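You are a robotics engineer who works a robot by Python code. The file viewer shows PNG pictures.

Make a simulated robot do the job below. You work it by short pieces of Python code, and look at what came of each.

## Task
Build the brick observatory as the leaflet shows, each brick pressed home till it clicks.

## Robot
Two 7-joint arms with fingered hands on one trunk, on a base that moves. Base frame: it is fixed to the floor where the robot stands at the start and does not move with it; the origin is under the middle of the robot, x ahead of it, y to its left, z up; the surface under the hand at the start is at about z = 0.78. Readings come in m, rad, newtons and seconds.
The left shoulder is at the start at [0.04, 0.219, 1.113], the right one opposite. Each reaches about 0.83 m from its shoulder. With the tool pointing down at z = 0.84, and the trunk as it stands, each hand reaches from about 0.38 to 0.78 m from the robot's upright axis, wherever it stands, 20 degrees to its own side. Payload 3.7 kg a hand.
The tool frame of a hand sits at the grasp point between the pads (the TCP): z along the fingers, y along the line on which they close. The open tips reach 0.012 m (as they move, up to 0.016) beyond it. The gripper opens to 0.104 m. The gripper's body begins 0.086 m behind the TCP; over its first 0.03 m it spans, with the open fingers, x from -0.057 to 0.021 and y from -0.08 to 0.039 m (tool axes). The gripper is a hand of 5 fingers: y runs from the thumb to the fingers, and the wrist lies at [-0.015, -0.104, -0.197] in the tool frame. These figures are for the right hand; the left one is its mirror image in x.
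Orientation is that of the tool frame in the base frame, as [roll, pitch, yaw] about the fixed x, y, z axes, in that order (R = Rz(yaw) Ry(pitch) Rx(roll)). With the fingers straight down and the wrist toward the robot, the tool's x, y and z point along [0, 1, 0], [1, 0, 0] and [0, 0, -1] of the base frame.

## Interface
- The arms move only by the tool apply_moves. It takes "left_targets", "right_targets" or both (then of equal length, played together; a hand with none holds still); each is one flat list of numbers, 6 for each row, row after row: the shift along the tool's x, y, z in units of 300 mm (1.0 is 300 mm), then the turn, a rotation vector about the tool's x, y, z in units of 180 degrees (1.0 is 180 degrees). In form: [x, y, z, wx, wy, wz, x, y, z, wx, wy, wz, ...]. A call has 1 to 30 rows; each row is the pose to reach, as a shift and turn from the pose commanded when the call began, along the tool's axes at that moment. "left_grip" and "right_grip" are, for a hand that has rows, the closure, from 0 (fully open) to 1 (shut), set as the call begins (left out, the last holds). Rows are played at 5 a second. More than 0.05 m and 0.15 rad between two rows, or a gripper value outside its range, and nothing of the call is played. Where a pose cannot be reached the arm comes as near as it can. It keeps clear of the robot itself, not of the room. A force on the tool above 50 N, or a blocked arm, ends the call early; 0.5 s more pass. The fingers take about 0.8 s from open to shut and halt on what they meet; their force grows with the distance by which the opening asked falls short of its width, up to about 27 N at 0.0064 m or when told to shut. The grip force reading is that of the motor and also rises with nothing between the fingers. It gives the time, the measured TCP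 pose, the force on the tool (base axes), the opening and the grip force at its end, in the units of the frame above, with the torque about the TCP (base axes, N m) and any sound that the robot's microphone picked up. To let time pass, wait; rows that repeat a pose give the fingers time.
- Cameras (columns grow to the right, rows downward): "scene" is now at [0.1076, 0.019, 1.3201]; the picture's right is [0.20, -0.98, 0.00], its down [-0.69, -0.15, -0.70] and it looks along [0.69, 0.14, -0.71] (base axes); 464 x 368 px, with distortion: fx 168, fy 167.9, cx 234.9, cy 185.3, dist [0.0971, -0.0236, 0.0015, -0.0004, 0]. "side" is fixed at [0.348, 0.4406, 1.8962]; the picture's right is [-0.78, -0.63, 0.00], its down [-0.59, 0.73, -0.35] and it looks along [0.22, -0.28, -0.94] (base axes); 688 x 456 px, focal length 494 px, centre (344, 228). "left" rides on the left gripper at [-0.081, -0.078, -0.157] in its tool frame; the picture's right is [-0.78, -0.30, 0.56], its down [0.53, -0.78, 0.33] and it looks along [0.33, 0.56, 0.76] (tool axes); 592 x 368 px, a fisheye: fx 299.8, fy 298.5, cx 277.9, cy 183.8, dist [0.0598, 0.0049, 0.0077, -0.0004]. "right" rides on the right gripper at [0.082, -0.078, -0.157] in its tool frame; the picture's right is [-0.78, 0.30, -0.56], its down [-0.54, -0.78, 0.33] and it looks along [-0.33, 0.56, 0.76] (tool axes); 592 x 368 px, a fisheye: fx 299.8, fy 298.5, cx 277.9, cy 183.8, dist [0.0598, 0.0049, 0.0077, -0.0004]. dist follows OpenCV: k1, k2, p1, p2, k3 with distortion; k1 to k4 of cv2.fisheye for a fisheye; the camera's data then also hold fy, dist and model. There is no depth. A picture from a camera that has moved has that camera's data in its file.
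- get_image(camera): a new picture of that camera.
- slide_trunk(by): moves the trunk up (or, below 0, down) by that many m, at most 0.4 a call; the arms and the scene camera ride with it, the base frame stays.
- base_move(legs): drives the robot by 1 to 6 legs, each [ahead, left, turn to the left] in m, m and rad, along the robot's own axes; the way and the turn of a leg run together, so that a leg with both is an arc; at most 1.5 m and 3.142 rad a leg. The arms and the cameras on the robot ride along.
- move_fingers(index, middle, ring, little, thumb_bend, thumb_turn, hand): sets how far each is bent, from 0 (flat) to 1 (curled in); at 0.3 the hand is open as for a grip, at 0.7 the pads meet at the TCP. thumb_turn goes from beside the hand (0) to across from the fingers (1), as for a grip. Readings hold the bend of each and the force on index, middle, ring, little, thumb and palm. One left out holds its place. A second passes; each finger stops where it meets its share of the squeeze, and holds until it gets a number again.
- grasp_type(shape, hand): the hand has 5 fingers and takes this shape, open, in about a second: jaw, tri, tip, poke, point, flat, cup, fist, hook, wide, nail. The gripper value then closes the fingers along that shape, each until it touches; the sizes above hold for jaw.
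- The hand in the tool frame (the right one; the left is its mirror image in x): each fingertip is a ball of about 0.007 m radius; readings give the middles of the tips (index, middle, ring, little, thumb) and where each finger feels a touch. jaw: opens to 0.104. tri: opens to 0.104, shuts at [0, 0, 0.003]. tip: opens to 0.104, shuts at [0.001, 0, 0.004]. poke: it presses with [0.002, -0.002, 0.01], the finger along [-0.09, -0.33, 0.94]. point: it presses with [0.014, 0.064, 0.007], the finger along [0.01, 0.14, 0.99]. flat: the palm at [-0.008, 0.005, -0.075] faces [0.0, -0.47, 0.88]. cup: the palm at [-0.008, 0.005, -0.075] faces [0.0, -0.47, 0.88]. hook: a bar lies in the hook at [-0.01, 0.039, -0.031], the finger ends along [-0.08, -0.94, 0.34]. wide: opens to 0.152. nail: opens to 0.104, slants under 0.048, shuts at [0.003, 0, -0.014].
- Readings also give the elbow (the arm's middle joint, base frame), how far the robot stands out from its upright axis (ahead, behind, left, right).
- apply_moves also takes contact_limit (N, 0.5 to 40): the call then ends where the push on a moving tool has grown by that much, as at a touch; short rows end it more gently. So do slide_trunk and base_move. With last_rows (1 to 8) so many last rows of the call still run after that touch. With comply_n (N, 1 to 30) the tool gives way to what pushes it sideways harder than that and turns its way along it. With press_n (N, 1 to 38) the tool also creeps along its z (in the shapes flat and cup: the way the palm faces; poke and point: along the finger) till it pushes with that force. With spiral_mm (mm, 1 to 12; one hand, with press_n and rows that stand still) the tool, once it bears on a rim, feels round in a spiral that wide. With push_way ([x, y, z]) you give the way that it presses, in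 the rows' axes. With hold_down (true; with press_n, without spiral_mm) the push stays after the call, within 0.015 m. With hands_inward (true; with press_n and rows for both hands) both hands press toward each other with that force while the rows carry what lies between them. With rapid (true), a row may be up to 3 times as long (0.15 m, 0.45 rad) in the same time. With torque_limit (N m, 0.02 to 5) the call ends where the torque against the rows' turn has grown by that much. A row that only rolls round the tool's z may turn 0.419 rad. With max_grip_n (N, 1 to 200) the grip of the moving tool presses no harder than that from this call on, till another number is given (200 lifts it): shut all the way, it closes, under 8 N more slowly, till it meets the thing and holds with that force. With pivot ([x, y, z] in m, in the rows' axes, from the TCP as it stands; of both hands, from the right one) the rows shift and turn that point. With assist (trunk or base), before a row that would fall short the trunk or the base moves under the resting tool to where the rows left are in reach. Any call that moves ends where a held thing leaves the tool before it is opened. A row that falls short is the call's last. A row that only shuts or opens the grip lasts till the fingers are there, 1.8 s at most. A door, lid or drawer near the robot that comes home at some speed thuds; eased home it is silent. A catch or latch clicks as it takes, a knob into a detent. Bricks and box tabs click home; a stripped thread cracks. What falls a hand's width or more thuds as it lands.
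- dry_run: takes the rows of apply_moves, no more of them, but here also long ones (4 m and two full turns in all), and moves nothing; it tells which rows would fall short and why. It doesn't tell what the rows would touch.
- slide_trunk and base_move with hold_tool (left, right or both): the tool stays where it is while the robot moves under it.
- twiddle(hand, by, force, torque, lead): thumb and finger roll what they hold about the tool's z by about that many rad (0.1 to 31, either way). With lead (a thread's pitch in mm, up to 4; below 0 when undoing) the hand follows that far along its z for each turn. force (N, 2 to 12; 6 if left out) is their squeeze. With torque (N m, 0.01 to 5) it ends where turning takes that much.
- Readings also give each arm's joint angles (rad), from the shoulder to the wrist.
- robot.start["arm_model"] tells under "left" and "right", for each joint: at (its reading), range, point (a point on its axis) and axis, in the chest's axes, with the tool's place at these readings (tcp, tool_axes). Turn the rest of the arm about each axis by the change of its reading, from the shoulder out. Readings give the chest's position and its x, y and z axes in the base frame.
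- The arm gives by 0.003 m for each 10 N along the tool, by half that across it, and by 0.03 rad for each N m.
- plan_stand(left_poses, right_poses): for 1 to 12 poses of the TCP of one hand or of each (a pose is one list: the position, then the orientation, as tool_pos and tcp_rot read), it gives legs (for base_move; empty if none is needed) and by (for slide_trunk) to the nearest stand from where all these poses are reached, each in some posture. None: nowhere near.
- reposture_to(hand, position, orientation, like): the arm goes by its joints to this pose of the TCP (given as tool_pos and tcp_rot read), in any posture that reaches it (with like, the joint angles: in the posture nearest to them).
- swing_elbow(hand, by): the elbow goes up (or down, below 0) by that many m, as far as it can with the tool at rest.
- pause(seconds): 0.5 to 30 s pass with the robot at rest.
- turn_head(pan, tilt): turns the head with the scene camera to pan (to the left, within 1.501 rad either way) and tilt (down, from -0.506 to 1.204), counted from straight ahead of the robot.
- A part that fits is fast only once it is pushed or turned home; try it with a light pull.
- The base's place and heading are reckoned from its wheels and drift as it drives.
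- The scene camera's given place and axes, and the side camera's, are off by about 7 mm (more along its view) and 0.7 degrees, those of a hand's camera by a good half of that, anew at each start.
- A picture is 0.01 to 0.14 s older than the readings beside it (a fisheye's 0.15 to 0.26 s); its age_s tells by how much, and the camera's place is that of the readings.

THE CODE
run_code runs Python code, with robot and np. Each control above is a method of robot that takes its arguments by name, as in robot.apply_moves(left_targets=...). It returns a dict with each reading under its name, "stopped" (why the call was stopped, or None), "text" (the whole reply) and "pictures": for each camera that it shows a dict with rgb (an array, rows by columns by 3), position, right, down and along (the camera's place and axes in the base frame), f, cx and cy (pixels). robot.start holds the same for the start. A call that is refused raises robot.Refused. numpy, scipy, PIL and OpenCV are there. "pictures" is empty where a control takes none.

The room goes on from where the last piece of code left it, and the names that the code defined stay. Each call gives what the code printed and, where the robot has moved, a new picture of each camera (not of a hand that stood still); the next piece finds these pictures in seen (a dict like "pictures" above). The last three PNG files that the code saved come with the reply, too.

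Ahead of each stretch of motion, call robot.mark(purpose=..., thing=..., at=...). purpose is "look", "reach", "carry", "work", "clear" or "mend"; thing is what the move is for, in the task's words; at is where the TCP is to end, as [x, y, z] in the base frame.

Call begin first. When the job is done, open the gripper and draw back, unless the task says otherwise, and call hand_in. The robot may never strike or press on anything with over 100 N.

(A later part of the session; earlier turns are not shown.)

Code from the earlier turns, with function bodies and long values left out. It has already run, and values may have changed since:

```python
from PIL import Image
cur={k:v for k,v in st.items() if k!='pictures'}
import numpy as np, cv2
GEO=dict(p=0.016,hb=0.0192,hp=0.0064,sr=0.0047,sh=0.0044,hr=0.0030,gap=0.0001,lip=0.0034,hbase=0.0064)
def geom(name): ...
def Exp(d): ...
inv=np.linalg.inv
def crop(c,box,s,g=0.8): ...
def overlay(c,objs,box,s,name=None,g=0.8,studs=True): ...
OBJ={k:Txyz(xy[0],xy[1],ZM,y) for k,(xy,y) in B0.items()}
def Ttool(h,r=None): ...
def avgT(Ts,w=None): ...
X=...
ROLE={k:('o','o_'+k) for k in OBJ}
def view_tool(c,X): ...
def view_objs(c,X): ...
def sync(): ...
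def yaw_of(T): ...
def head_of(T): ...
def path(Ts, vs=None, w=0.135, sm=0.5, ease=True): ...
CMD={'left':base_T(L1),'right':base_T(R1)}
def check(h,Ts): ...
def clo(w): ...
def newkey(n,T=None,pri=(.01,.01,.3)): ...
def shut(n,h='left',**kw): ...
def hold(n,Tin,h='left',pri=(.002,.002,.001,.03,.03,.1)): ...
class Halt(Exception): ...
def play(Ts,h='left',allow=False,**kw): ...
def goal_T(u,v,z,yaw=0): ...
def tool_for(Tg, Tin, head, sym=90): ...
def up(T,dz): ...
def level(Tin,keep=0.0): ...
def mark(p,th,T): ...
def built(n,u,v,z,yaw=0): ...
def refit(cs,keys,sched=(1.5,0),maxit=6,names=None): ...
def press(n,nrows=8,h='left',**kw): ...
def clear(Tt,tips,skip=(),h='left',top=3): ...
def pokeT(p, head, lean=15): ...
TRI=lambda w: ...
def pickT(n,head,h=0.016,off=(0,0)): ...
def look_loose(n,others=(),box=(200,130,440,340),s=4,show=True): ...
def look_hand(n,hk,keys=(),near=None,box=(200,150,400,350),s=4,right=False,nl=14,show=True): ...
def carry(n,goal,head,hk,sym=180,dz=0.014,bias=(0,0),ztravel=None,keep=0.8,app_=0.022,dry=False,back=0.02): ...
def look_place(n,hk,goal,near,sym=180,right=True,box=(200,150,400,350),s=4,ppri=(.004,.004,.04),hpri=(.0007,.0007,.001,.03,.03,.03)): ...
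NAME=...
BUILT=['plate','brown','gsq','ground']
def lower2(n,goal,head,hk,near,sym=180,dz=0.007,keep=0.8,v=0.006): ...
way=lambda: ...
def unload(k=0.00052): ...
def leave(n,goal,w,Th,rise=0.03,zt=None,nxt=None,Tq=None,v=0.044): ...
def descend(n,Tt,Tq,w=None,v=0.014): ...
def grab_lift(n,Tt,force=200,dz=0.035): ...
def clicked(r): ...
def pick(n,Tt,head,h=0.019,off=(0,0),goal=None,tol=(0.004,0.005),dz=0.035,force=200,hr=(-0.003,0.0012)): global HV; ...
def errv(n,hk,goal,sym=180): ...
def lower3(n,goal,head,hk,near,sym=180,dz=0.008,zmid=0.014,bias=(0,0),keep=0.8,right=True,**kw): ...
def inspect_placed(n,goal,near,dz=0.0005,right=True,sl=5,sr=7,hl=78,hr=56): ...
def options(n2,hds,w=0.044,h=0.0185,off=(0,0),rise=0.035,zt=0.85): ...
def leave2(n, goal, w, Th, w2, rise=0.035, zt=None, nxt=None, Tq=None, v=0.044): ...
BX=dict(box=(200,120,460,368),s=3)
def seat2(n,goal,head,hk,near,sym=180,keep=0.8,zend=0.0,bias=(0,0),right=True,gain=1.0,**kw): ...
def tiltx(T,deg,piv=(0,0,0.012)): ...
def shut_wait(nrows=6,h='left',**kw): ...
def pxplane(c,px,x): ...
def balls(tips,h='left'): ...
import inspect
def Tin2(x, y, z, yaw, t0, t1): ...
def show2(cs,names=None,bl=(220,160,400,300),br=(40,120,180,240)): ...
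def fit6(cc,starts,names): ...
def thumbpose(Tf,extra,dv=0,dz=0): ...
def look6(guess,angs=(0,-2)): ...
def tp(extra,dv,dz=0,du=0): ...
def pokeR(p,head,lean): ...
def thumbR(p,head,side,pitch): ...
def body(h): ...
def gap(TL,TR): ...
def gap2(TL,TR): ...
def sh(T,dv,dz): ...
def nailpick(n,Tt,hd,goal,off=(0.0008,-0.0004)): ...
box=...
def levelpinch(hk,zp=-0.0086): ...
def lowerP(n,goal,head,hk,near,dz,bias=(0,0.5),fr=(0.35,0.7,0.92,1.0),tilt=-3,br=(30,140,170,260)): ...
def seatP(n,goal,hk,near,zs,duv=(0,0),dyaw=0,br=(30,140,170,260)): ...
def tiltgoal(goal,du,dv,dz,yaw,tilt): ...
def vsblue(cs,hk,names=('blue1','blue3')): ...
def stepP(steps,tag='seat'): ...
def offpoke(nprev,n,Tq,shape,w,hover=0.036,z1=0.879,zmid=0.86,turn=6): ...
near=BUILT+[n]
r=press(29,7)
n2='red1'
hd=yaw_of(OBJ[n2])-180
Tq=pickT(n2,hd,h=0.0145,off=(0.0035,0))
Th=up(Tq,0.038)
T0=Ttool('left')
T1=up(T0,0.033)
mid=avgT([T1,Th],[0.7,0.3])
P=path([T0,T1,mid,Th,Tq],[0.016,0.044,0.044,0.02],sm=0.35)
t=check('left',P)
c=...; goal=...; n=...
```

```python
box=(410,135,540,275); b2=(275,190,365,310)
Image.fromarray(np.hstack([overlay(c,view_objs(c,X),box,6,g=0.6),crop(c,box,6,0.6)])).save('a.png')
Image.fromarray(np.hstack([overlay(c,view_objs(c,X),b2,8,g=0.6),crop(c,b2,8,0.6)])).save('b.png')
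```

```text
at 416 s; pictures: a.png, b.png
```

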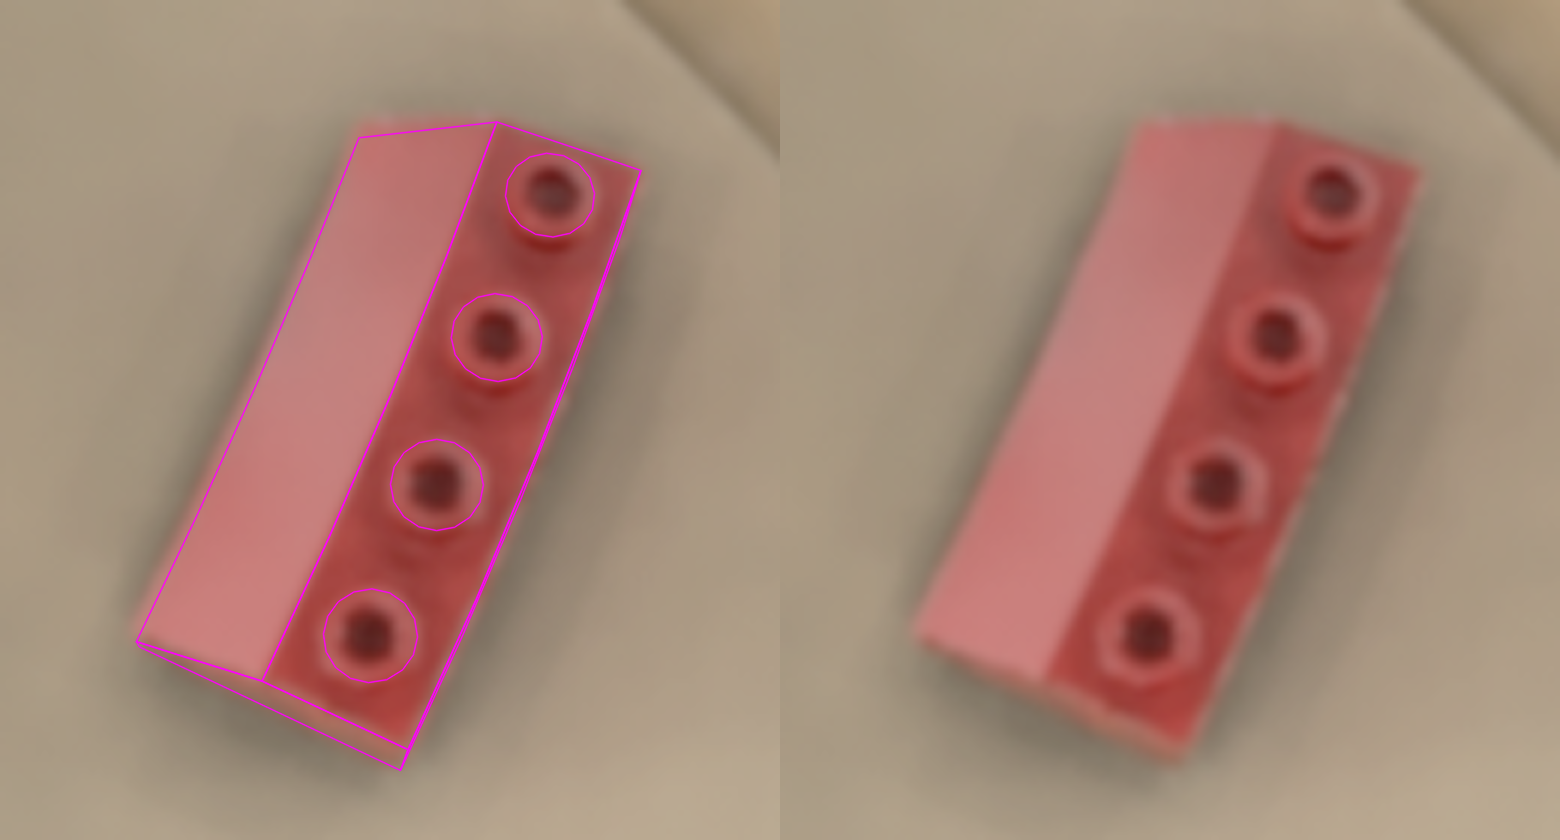

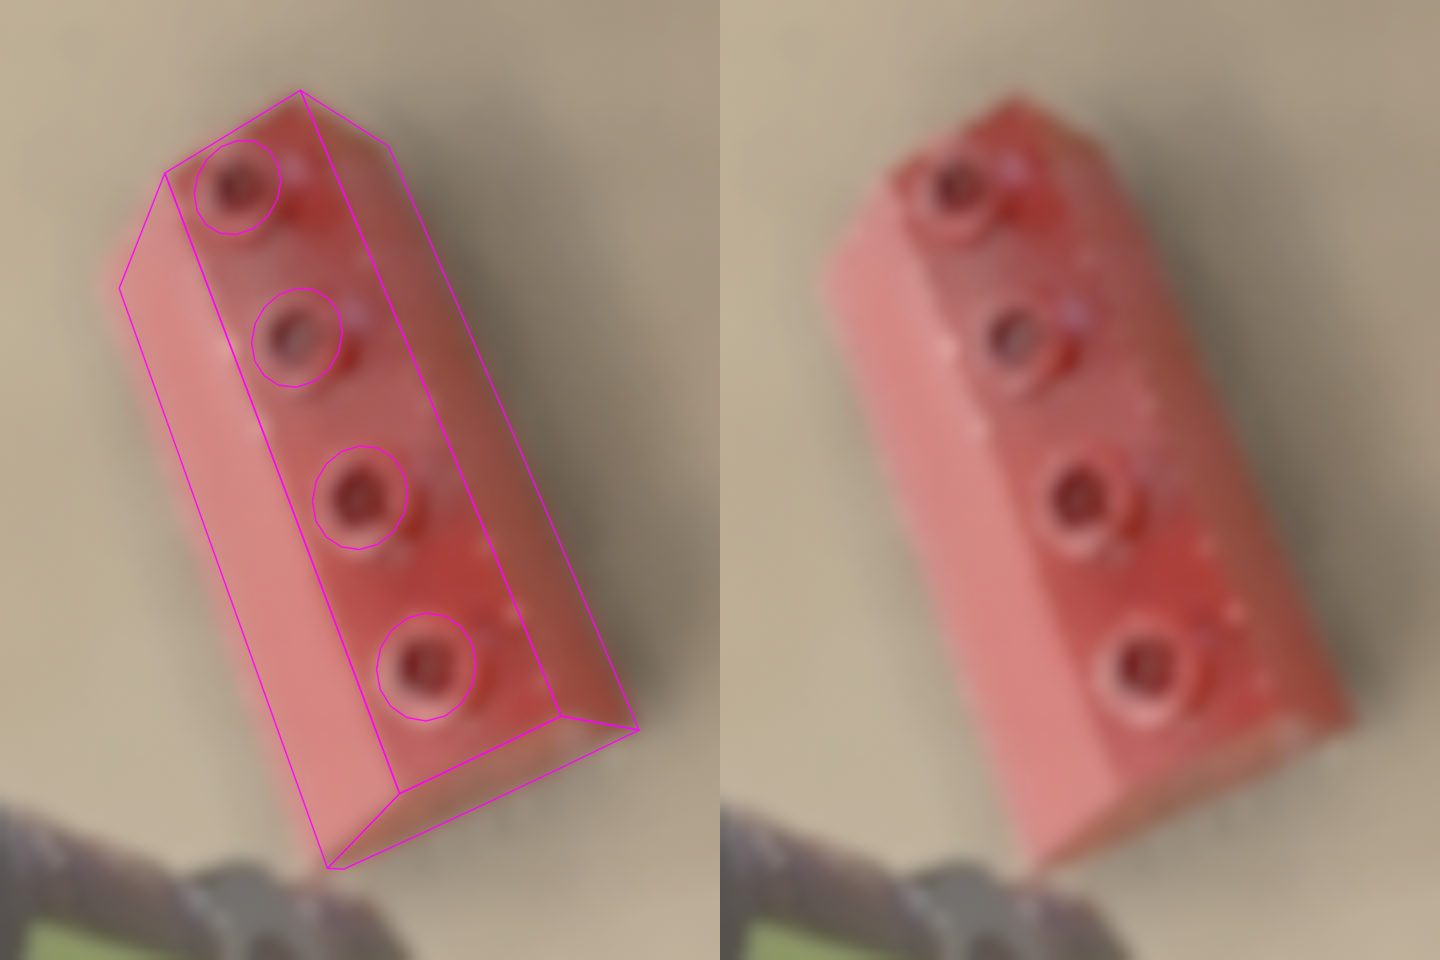

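```python
ks=[newkey(m,pri=(.004,.004,.08)) for m in ('red1','red2','orange')]; c['objs']=dict(ROLE)
for lip in (0.0034,0.005,0.0058,0.0064,0.007,0.008):
    GEO['lip']=lip
    if hasattr(geom,'cache_clear'): geom.cache_clear()
    refit([c],ks,(0.5,0),3,names=('red1','red2','orange'))
    print(lip,{m:round(float(c['obs'][m]['cost']),3) for m in ('red1','red2','orange') if m in c['obs']},OBJ['red1'][:2,3],yaw_of(OBJ['red1']))
```

```text
0.0034 {'red1': 0.548, 'red2': 0.483, 'orange': 0.483} [0.6469 0.3139] 72.7358188071498
0.005 {'red1': 0.541, 'red2': 0.479, 'orange': 0.411} [0.6469 0.3139] 72.76670682761902
0.0058 {'red1': 0.536, 'red2': 0.475, 'orange': 0.37} [0.6469 0.314 ] 72.85911728053014
0.0064 {'red1': 0.53, 'red2': 0.471, 'orange': 0.363} [0.6469 0.314 ] 72.87840199971885
0.007 {'red1': 0.529, 'red2': 0.469, 'orange': 0.361} [0.6469 0.3141] 72.8876848850419
0.008 {'red1': 0.537, 'red2': 0.464, 'orange': 0.404} [0.6468 0.3142] 72.89834115015007
at 416 s; pictures: none, as the robot has not moved
```

```python
GEO['lip']=0.0065; refit([c],ks,(0.5,0),3,names=('red1','red2','orange')); Tt=view_tool(c,X)
def grab_lift(n,Tt,force=200,dz=0.035):
    Tin=inv(Tt)@OBJ[n]
    r=shut(force)
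    if r['left_finger forces'][4]<10: r=shut_wait(2)
    T0=Ttool('left'); CMD['left']=T0
    r=play([up(T0,z*dz) for z in (0.12,0.35,0.7,1.0)],tag='lift',allow=True)
    tch=r.get('left_touch')
    if tch and tch[4] and (tch[0] or tch[1]):
        f=np.mean([t for t in tch[:2] if t],0); Tin[1,3]=(f[1]+tch[4][1])/2
    return hold(n,Tin,pri=(.003,.002,.003,.08,.08,.1))
hd=yaw_of(OBJ[n])-180
hk=pick(n,Tt,hd,h=0.015,off=(0.002,0),goal=goal,tol=(0.003,0.005),hr=(-0.0035,0.0015))
near=BUILT+[n]; head=yaw_of(OBJ['plate'])+90
home=tool_for(goal_T(*goal),level(Exp(X[hk]),0.8),head,360); print(head_of(home),clear(home,cur['left_fingertips'],skip=(n,),top=3))
P=carry(n,goal,head,hk,sym=360,dz=0.016,bias=(-1,0.6),dry=True)
```

```text
t 417.4 stop None p [0.645  0.3152 0.8028] head -107.0 tilt 0.4 F [0.8, -1.1, -0.4] M [-0.01, -0.02, -0.01] w 0.0802 gf 0.2 ff [0.0, 0.0, 0.0, 0.0, 0.0, 0.0]
   > left joints allow a turn about the tool's z of: [1.396, -4.363]
red1 in tool [ 0.0021 -0.0006  0.0154] pos [0.6466 0.3142] yaw 72.5 chi {'red1': 0.7, 'red2': 1.0, 'black': 0.9, 'yellow': 0.7, 'orange': 0.3}
t 418.7 stop None p [0.6448 0.3153 0.803 ] head -107.0 tilt 0.4 F [0.8, 0.8, -0.1] M [0.0, 0.0, -0.01] w 0.0581 gf 26.8 ff [6.7, 5.8, 0.0, 0.0, 12.5, 0.1]
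   > left_mean force: [-0.07, -0.04, 0.15]
   > left_touch: [[-0.0089, 0.0303, 0.0033], [0.009, 0.0296, 0.0037], -, -, [0.0004, -0.0342, 0.0027]]
   > right_mean force: [0.2, 0.0, -0.1]
   > left joints allow a turn about the tool's z of: [1.396, -4.363]
[[-0.0091, 0.0336, 0.0041], [0.0076, 0.0345, 0.0042], [-0.0005, -0.0387, 0.0039]] [0.49, 0.49, 0.96, 0.97, 0.47, 0.99]
t 420.0 stop None p [0.6439 0.313  0.8357] head -107.0 tilt 0.4 F [-0.3, -0.7, -0.2] M [-0.03, 0.02, 0.0] w 0.0513 gf 27.1 ff [14.0, 13.6, 0.0, 0.1, 27.5, 0.0]
   > left_touch: [[-0.0082, 0.0292, 0.0042], [0.0081, 0.0295, 0.0036], -, -, [0.0004, -0.0342, 0.0036]]
   > left joints allow a turn about the tool's z of: [1.396, -4.189]
in hand [ 3.7 -2.1 13.9] yaw -89.5 tilt [-0.7 -0.4] sd [0.3 0.3 0.5] chi {'red1': 0.1, 'red2': 0.8, 'black': 0.6, 'orange': 0.6}
-14.91622744416173 [(1.8, 'w4F', [9, 34, 4]), (5.0, 'w4N', [-8, 35, 4]), (16.7, 'blue1', [9, 34, 4])]
17 every row is in reach
at 420 s; pictures: scene, left, side, a.png
```

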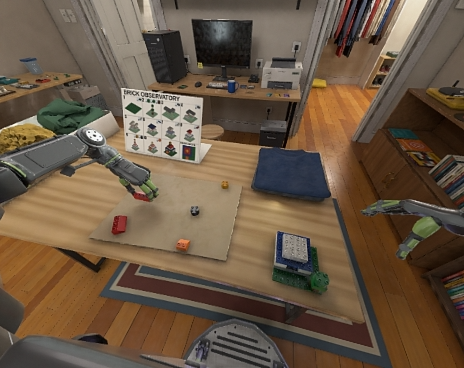

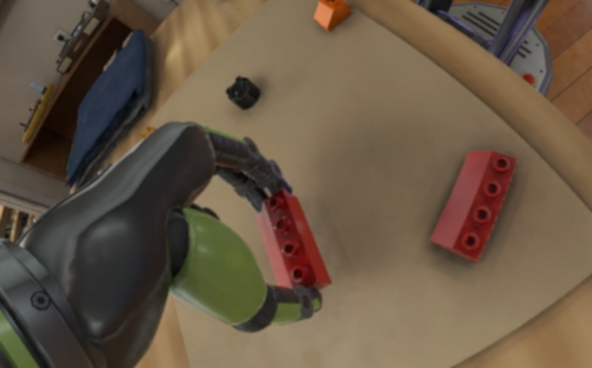

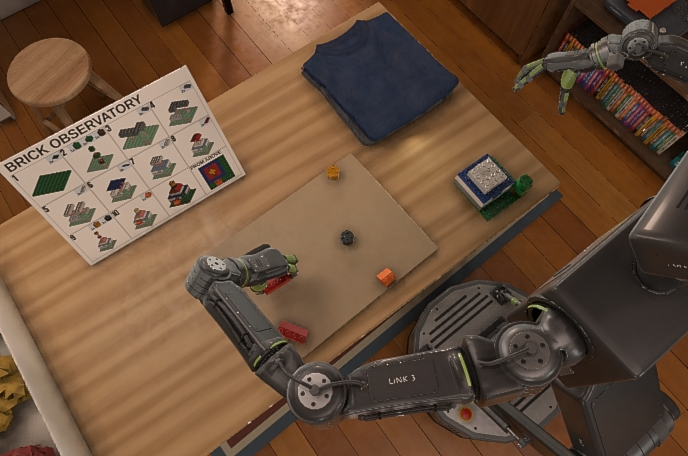

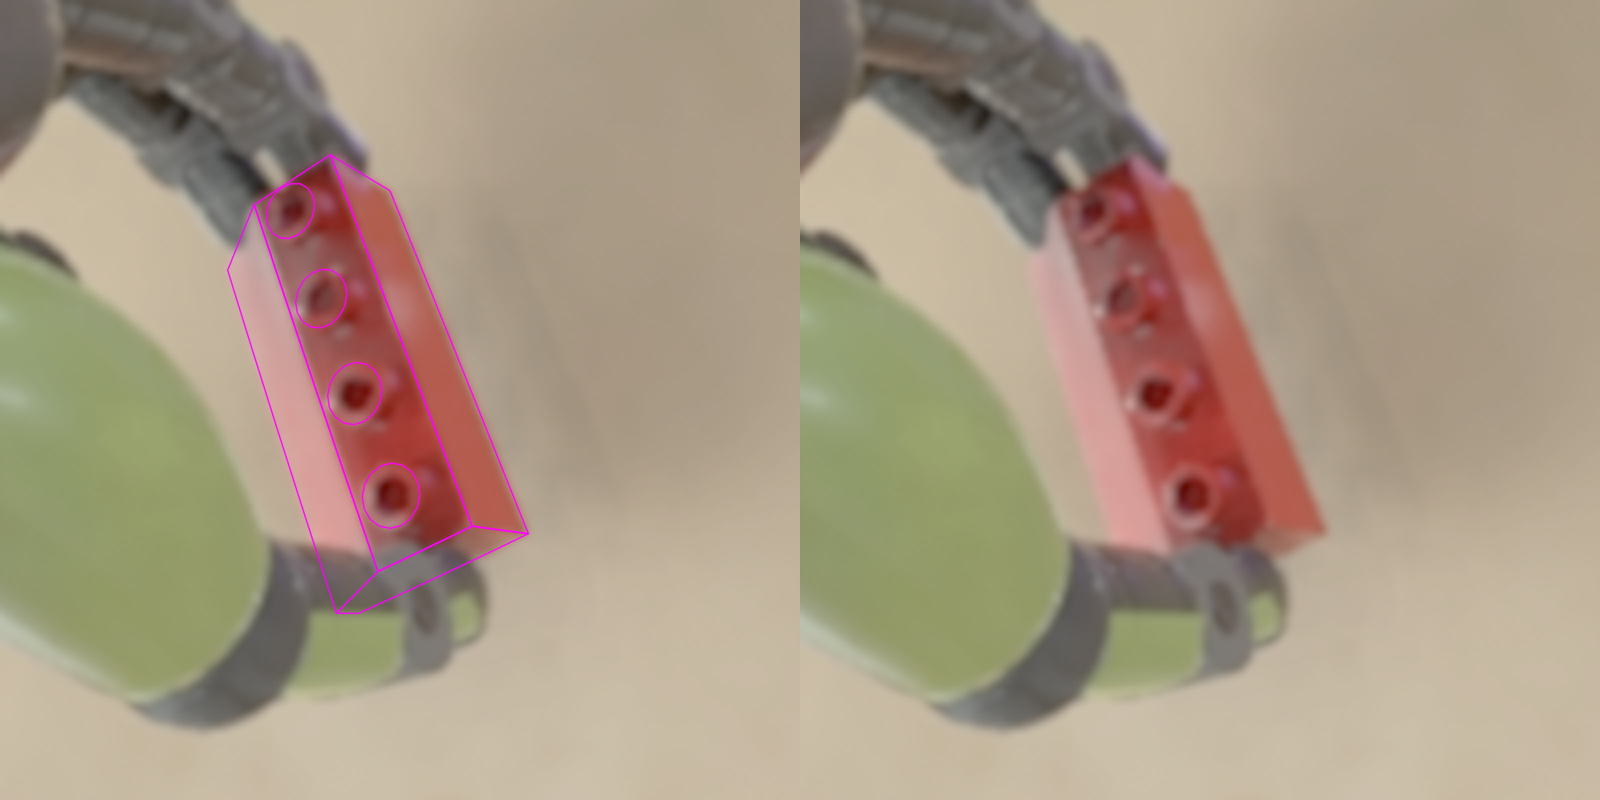

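```python
carry(n,goal,head,hk,sym=360,dz=0.018,bias=(-1.5,0.3),app_=0.016)
hk,cs=look_place(n,hk,goal,near,sym=360,hpri=(.001,.001,.002,.05,.05,.03),**BX); show2(cs,bl=(220,170,400,310),br=(30,100,170,220))
```

```text
17 every row is in reach
t 424.6 stop None p [ 0.4289 -0.1785  0.8823] head -15.4 tilt 0.8 F [0.0, -0.6, 0.1] M [0.01, 0.01, -0.01] w 0.0511 gf 27.1 ff [13.3, 13.4, 0.0, 0.1, 27.0, 0.0]
   > left_touch: [[-0.0081, 0.03, 0.0049], [0.0096, 0.0303, 0.004], -, -, [0.0009, -0.0339, 0.0033]]
   > left joints allow a turn about the tool's z of: [4.363, -1.396]
in hand [ 4.3 -1.8 14.5] yaw -88.6 tilt [-0.2 -0.2] sd [0.3 0.3 0.4] [ 0.4032 -0.2013 -1.844 ] | du -0.9 dv -0.8 dz 17.1 mm, yaw -1.1, tilt (-0.4 -0.3) chi {'w6F': 0.8, 'greyM': 0.8, 'red1': 0.3, 'gsq': 0.4, 'w4N': 0.3, 'w6N': 0.8, 'blue1': 0.4, 'blue2': 0.6, 'blue3': 0.5, 'w4F': 0.9, 'ground': 0.4, 'greyR': 0.6, 'plate': 0.7, 'greyFL': 0.6}
at 425 s; pictures: scene, left, side, a.png
```

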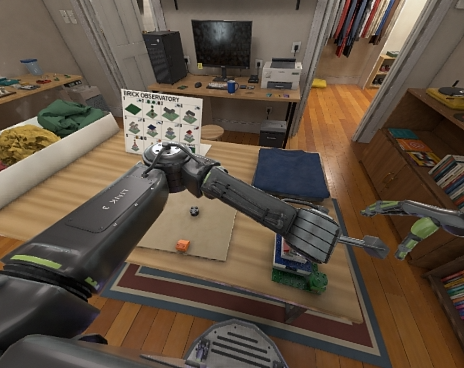

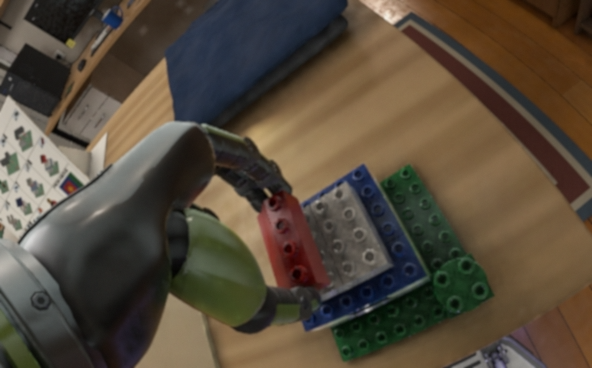

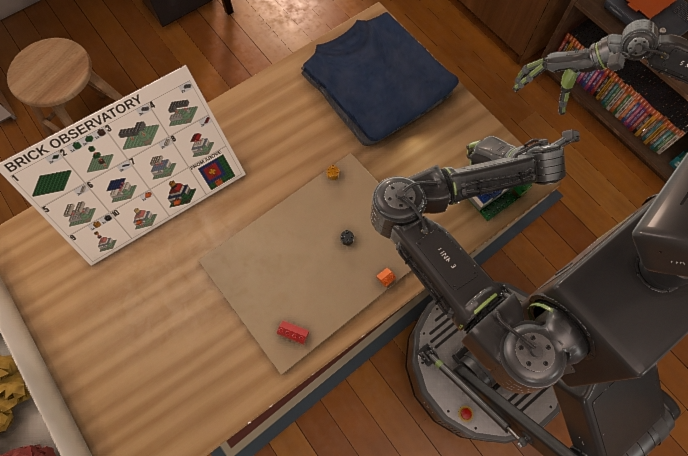

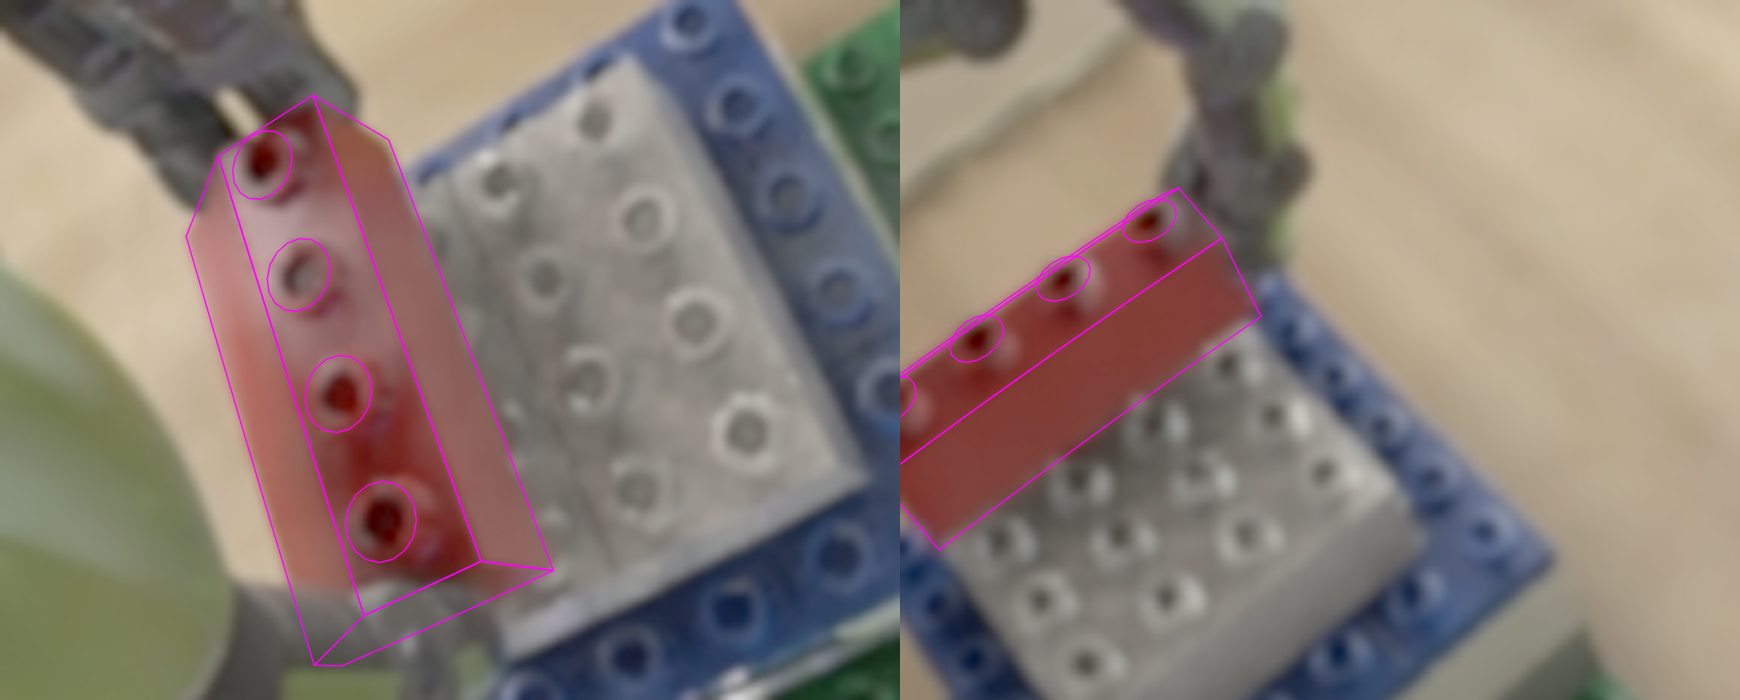

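```python
head=yaw_of(OBJ['plate'])+90
hk,cs=lower3(n,goal,head,hk,near,sym=360,dz=0.008,zmid=0.014,bias=(0,0.3),**BX); print(errv(n,hk,goal,360))
show2(cs,bl=(220,170,400,310),br=(30,100,170,220))
```

```text
t 425.5 stop None p [ 0.4275 -0.1794  0.876 ] head -14.3 tilt 0.4 F [0.2, -1.1, 1.0] M [0.02, 0.0, -0.02] w 0.0511 gf 27.4 ff [13.3, 13.6, 0.0, 0.1, 26.9, 0.0]
   > left_touch: [[-0.0079, 0.0296, 0.0045], [0.0095, 0.0302, 0.0043], -, -, [0.0013, -0.0338, 0.003]]
   > left joints allow a turn about the tool's z of: [4.363, -1.396]
in hand [ 4.5 -1.7 14.6] yaw -88.7 tilt [-0.2 -0. ] sd [0.2 0.2 0.3] [ 0.4018 -0.2016 -1.8414] | du -2.2 dv -0.8 dz 10.4 mm, yaw -0.0, tilt (-0.1 -0.1) chi {'greyFL': 0.5, 'w6F': 0.3, 'greyM': 0.4, 'red1': 0.2, 'gsq': 0.3, 'w4N': 0.6, 'w6N': 1.0, 'blue1': 0.5, 'blue2': 0.6, 'blue3': 0.6, 'w4F': 0.7, 'ground': 0.4, 'greyR': 0.7, 'plate': 0.6}
(array([-2.2368, -0.8297, 10.3681]), -0.03765921184296417, array([-0.1087, -0.0903]))
at 426 s; pictures: scene, left, side, a.png
```

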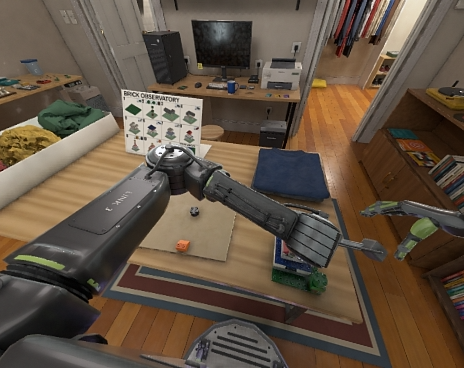

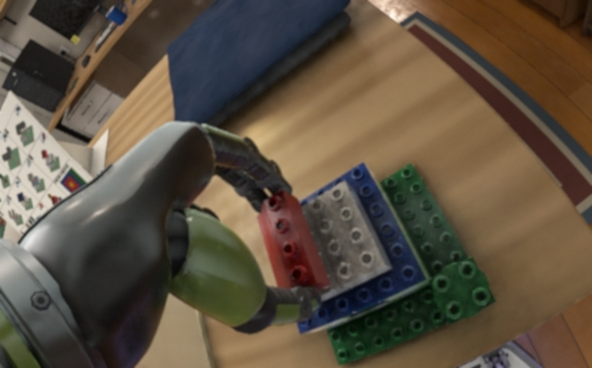

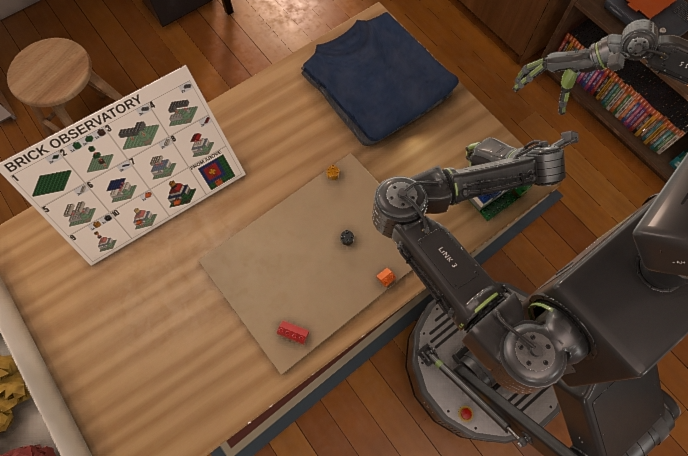

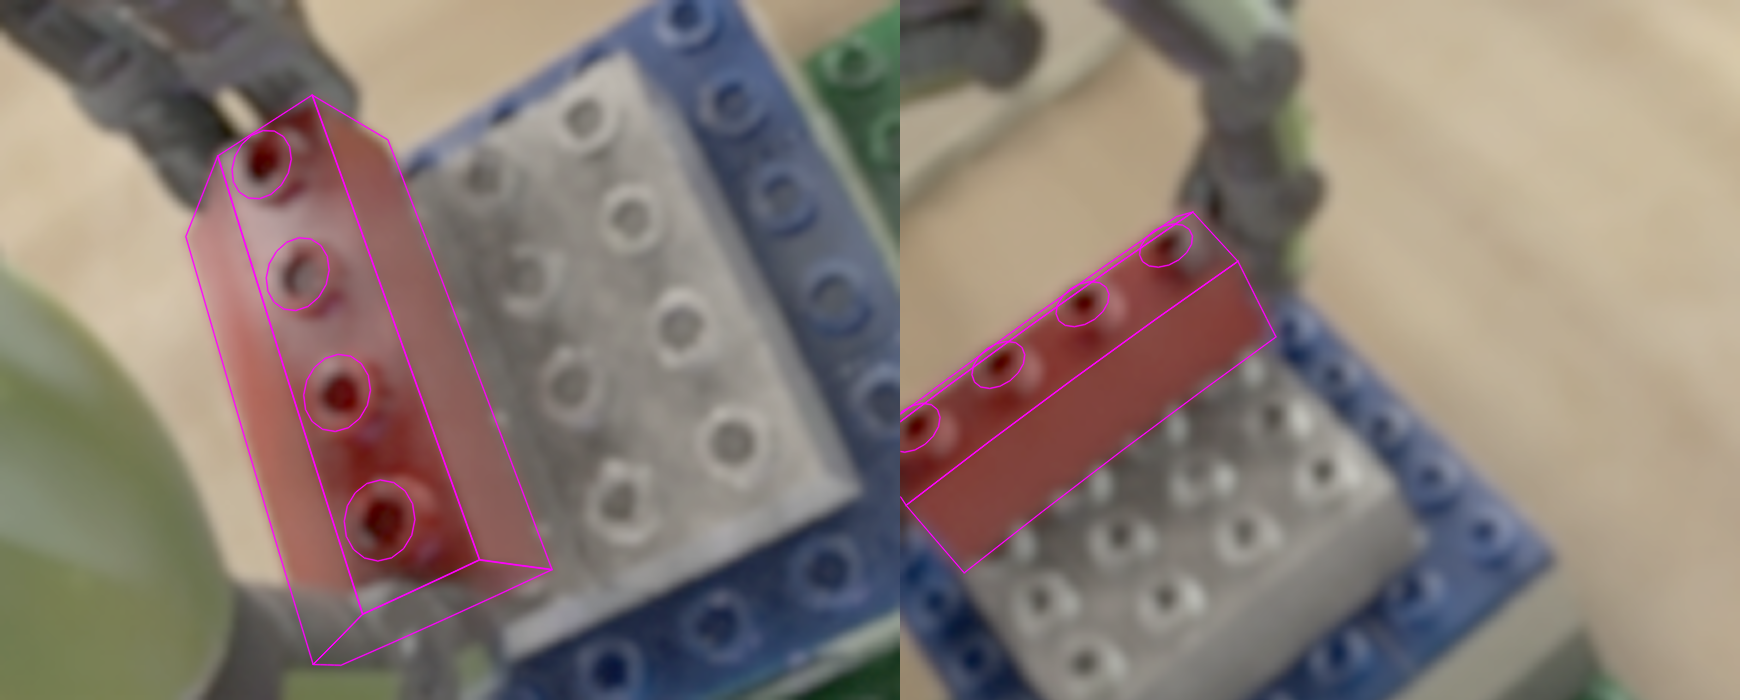

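```python
hk,cs=seat2(n,goal,head,hk,near,sym=360,zend=0.0,bias=(-0.1,0.4),gain=0.9,keep=1.0,**BX)
show2(cs,bl=(220,170,400,310),br=(30,100,170,220))
```

```text
t 426.7 stop None p [ 0.4276 -0.1786  0.8682] head -14.3 tilt 0.4 F [1.1, 0.7, 9.2] M [0.03, 0.0, -0.05] w 0.0502 gf 27.5 ff [13.3, 13.4, 0.1, 0.1, 27.1, 0.0]
   > left_touch: [[-0.0073, 0.0286, 0.0033], [0.0092, 0.0295, 0.0042], -, -, [0.0002, -0.0344, 0.0035]]
   > left joints allow a turn about the tool's z of: [4.538, -1.396]
in hand [ 4.4 -1.7 14.8] yaw -88.3 tilt [-0.3 -0.2] sd [0.3 0.3 0.4] [ 0.4024 -0.2016 -1.8395] | du -0.8 dv -0.5 dz 2.4 mm, yaw -0.5, tilt (0.3 -0.1) chi {'greyFL': 0.6, 'w6F': 0.8, 'greyM': 0.6, 'red1': 0.5, 'gsq': 0.3, 'w4N': 0.5, 'w6N': 0.5, 'blue1': 0.4, 'blue2': 0.5, 'blue3': 0.6, 'w4F': 0.7, 'ground': 0.5, 'greyR': 0.6, 'plate': 0.9}
raw dz 2.4
at 427 s; pictures: scene, left, side, a.png
```

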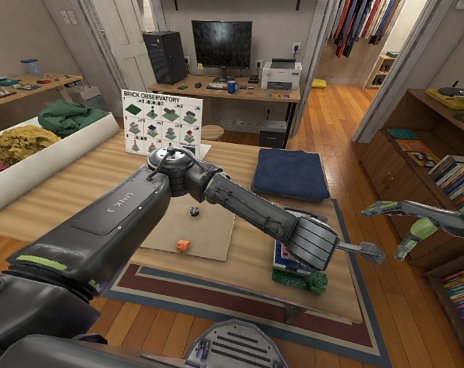

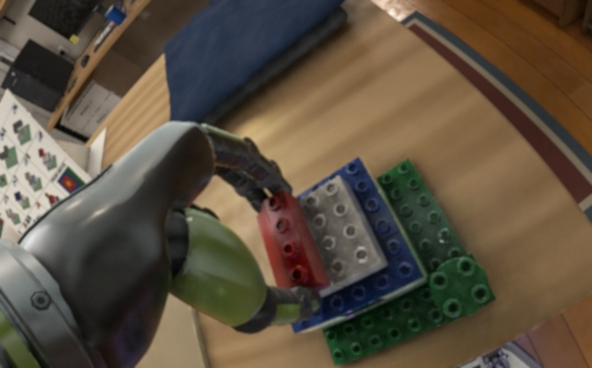

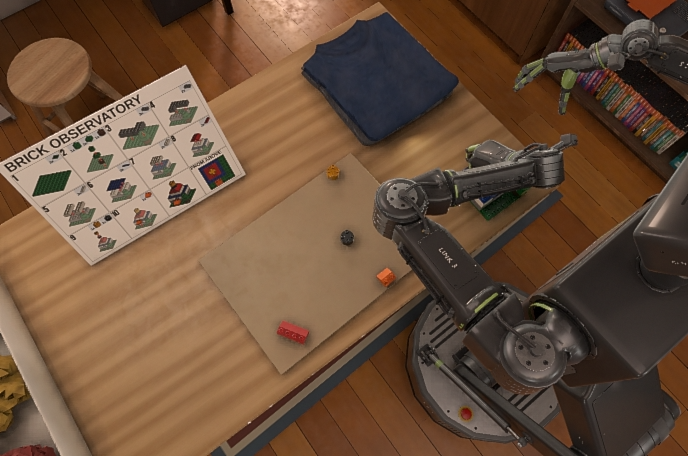

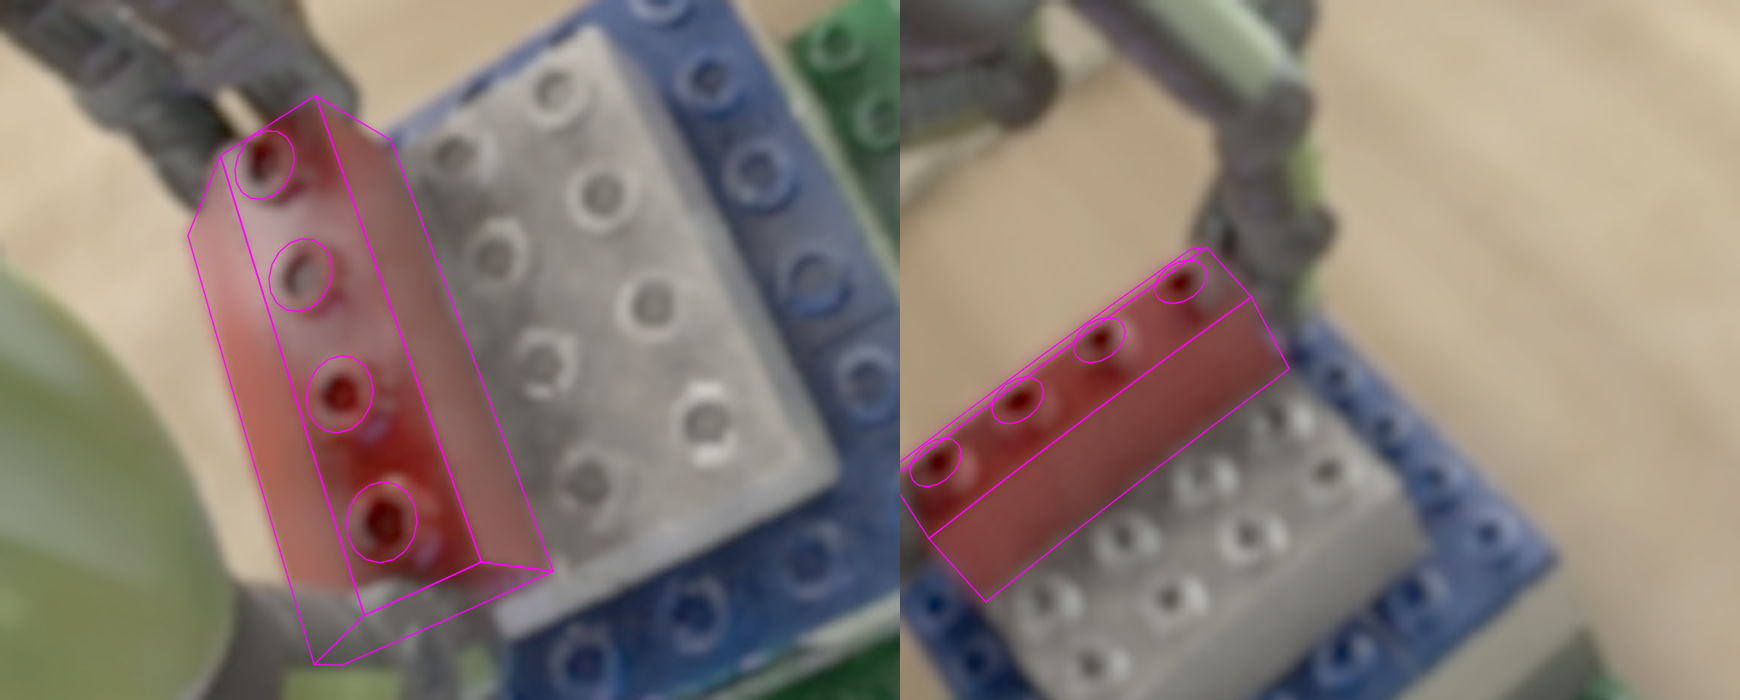

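```python
r=press(29,7); print(clicked(r))
cs,kq=inspect_placed(n,goal,near)
```

```text
t 428.3 stop None p [ 0.4281 -0.1803  0.8634] head -13.8 tilt 0.8 F [0.3, 2.6, 28.0] M [0.02, 0.09, -0.04] w 0.0508 gf 26.9 ff [13.1, 15.2, 0.0, 0.1, 28.5, 0.0]
   > left_mean force: [0.13, 1.39, 22.49]
   > left_touch: [[-0.0073, 0.0292, 0.0037], [0.009, 0.0295, 0.0026], -, -, [0.0018, -0.0349, 0.0031]]
   > right_mean force: [0.09, 0.11, 0.13]
   > left joints allow a turn about the tool's z of: [4.538, -1.396]
   > heard: click
True
red1 du -0.5 dv -0.4 dz -0.4 mm tilt (0.4 0.7) yaw -0.4 sd [0.5 0.5 0.3 0.7 0.6 0.5] [ 0.4027 -0.2023 -1.8402]
at 428 s; pictures: scene, left, side, b.png
```

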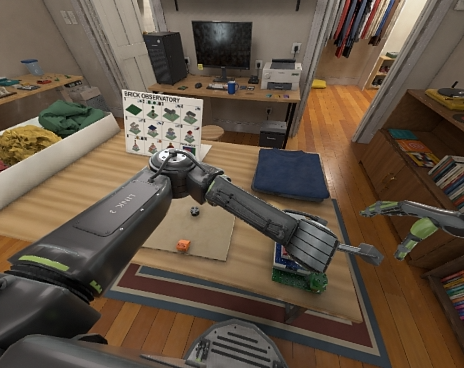

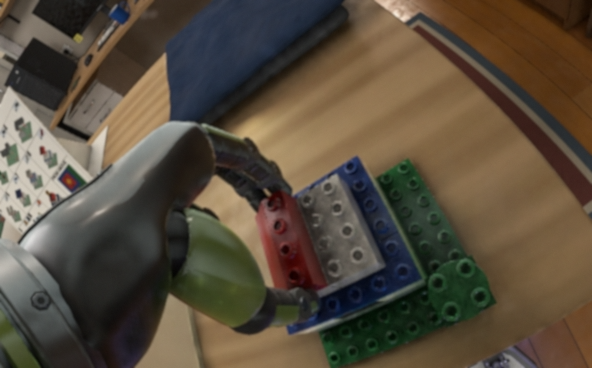

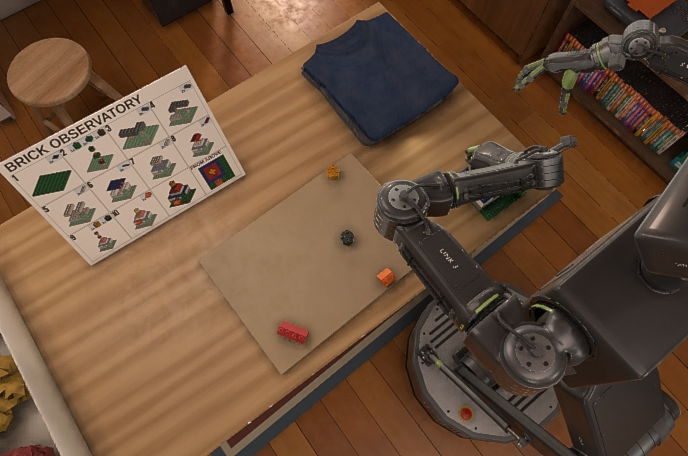

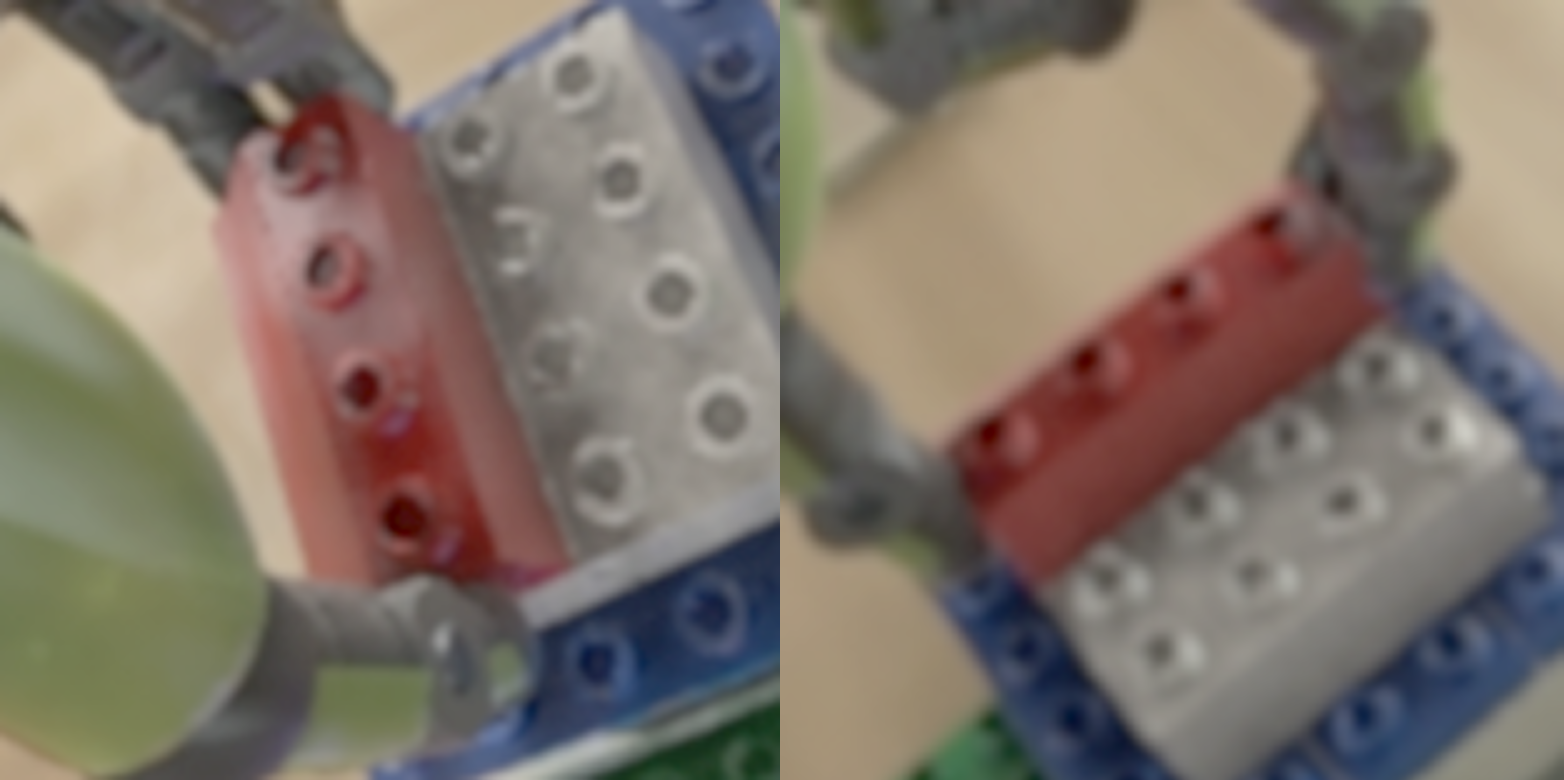

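```python
n2='red2'; hd=yaw_of(OBJ[n2]); Tq=pickT(n2,hd,h=0.015,off=(-0.0025,0)); Th=up(Tq,0.038)
print(inv(Tq)@OBJ[n2])
T0=Ttool('left'); CMD['left']=T0; T1=up(T0,0.033); mid=avgT([T1,Th],[0.7,0.3]); mid[2,3]=0.893
P=path([T0,T1,mid,Th,Tq],[0.016,0.044,0.044,0.02],sm=0.35); t=check('left',P); print(len(P),t,clear(Tq,TRI(0.078),skip=(n2,)))
if t.startswith('every'):
    unload(); leave(n,goal,0.078,Th,rise=0.033,zt=0.893,nxt=n2,Tq=Tq)
    n=n2; goal=(4,5,0.064,90); c,Tt=look_loose(n)
```

```text
[[ 0.      1.      0.     -0.0025]
 [ 1.     -0.      0.      0.    ]
 [ 0.      0.     -1.      0.015 ]
 [ 0.      0.      0.      1.    ]]
19 left hand would fall short: row 9, 10, 11, 12, 13 (row 9: joint 4 at its end (1 is at the shoulder); short by 0.012 m and 0.017 rad; another posture of the arm reaches the last pose; with assist the robot looks for a place from which the rows are in reach) []
at 428 s; pictures: scene, side
```

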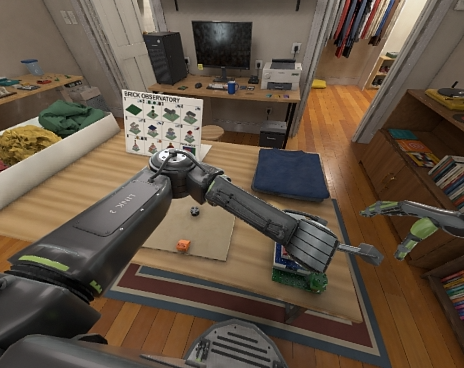

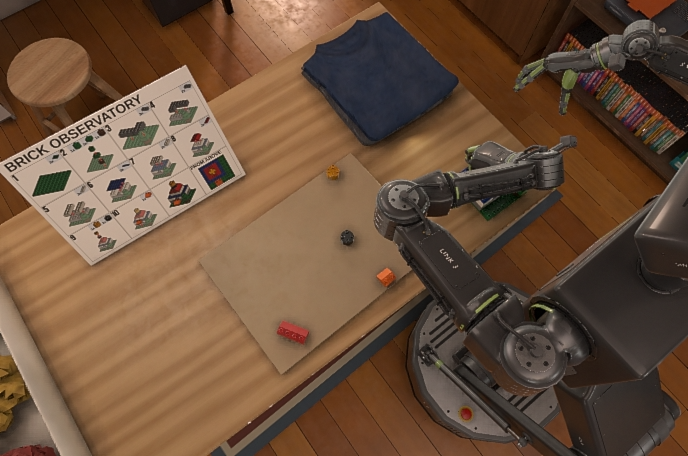

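```python
def bowed(A,B,bow,zs,fr=(0.3,0.65)):
    out=[]
    for f,z in zip(fr,zs):
        T=avgT([A,B],[1-f,f]); T[0,3]+=bow*np.sin(np.pi*f)/np.sin(np.pi*0.5); T[2,3]=z; out.append(T)
    return out
def leave3(n,goal,w,Th,ms,rise,nxt,Tq):
    built(n,*goal)
    if n not in BUILT: BUILT.append(n)
    sync(); T0=Ttool('left'); CMD['left']=up(T0,-0.0005*max(cur['left_wrist_force'][2],0)); T1=up(T0,rise)
    P=path([T0,T1]+ms+[Th],[0.016]+[0.044]*(len(ms)+1),sm=0.35); t=check('left',P); print(len(P),t)
    if not t.startswith('every'): raise Halt(t)
    mark('reach',NAME[nxt],Tq); return play([T0,T0]+P,grip=clo(w),tag='leave',allow=True)
for bow in (0.025,0.04,0.055):
    ms=bowed(T1,Th,bow,(0.885,0.862)); P=path([T0,T1]+ms+[Th,Tq],[0.016,0.044,0.044,0.044,0.02],sm=0.35); t=check('left',P); print(bow,len(P),t[:150])
    if t.startswith('every'): break
if t.startswith('every'):
    mark('clear',NAME[n],T1); unload(); leave3(n,goal,0.078,Th,ms,0.033,n2,Tq)
    n=n2; goal=(4,5,0.064,90); c,Tt=look_loose(n)
```

```text
0.025 19 every row is in reach
t 429.1 stop None p [ 0.4272 -0.1791  0.8646] head -14.0 tilt 0.4 F [-0.2, -1.0, 1.9] M [-0.05, -0.14, -0.05] w 0.0511 gf 26.7 ff [13.4, 14.1, 0.1, 0.0, 26.8, 0.1]
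   > left_touch: [[-0.0083, 0.0294, 0.0041], [0.0086, 0.0284, 0.0025], -, -, [0.0005, -0.0342, 0.0028]]
   > left joints allow a turn about the tool's z of: [4.538, -1.396]
18 every row is in reach
t 434.8 stop None p [0.5483 0.3749 0.8416] head 17.3 tilt 0.4 F [0.0, -0.5, 0.4] M [-0.01, 0.03, 0.01] w 0.0783 gf 0.1 ff [0.1, 0.0, 0.1, 0.0, 0.0, 0.0]
   > left joints allow a turn about the tool's z of: [3.84, -1.92]
red2 in tool [-0.0037  0.0014  0.0526] pos [0.5502 0.3719] yaw 17.1 chi {'red2': 0.7}
at 435 s; pictures: scene, left, side, a.png
```

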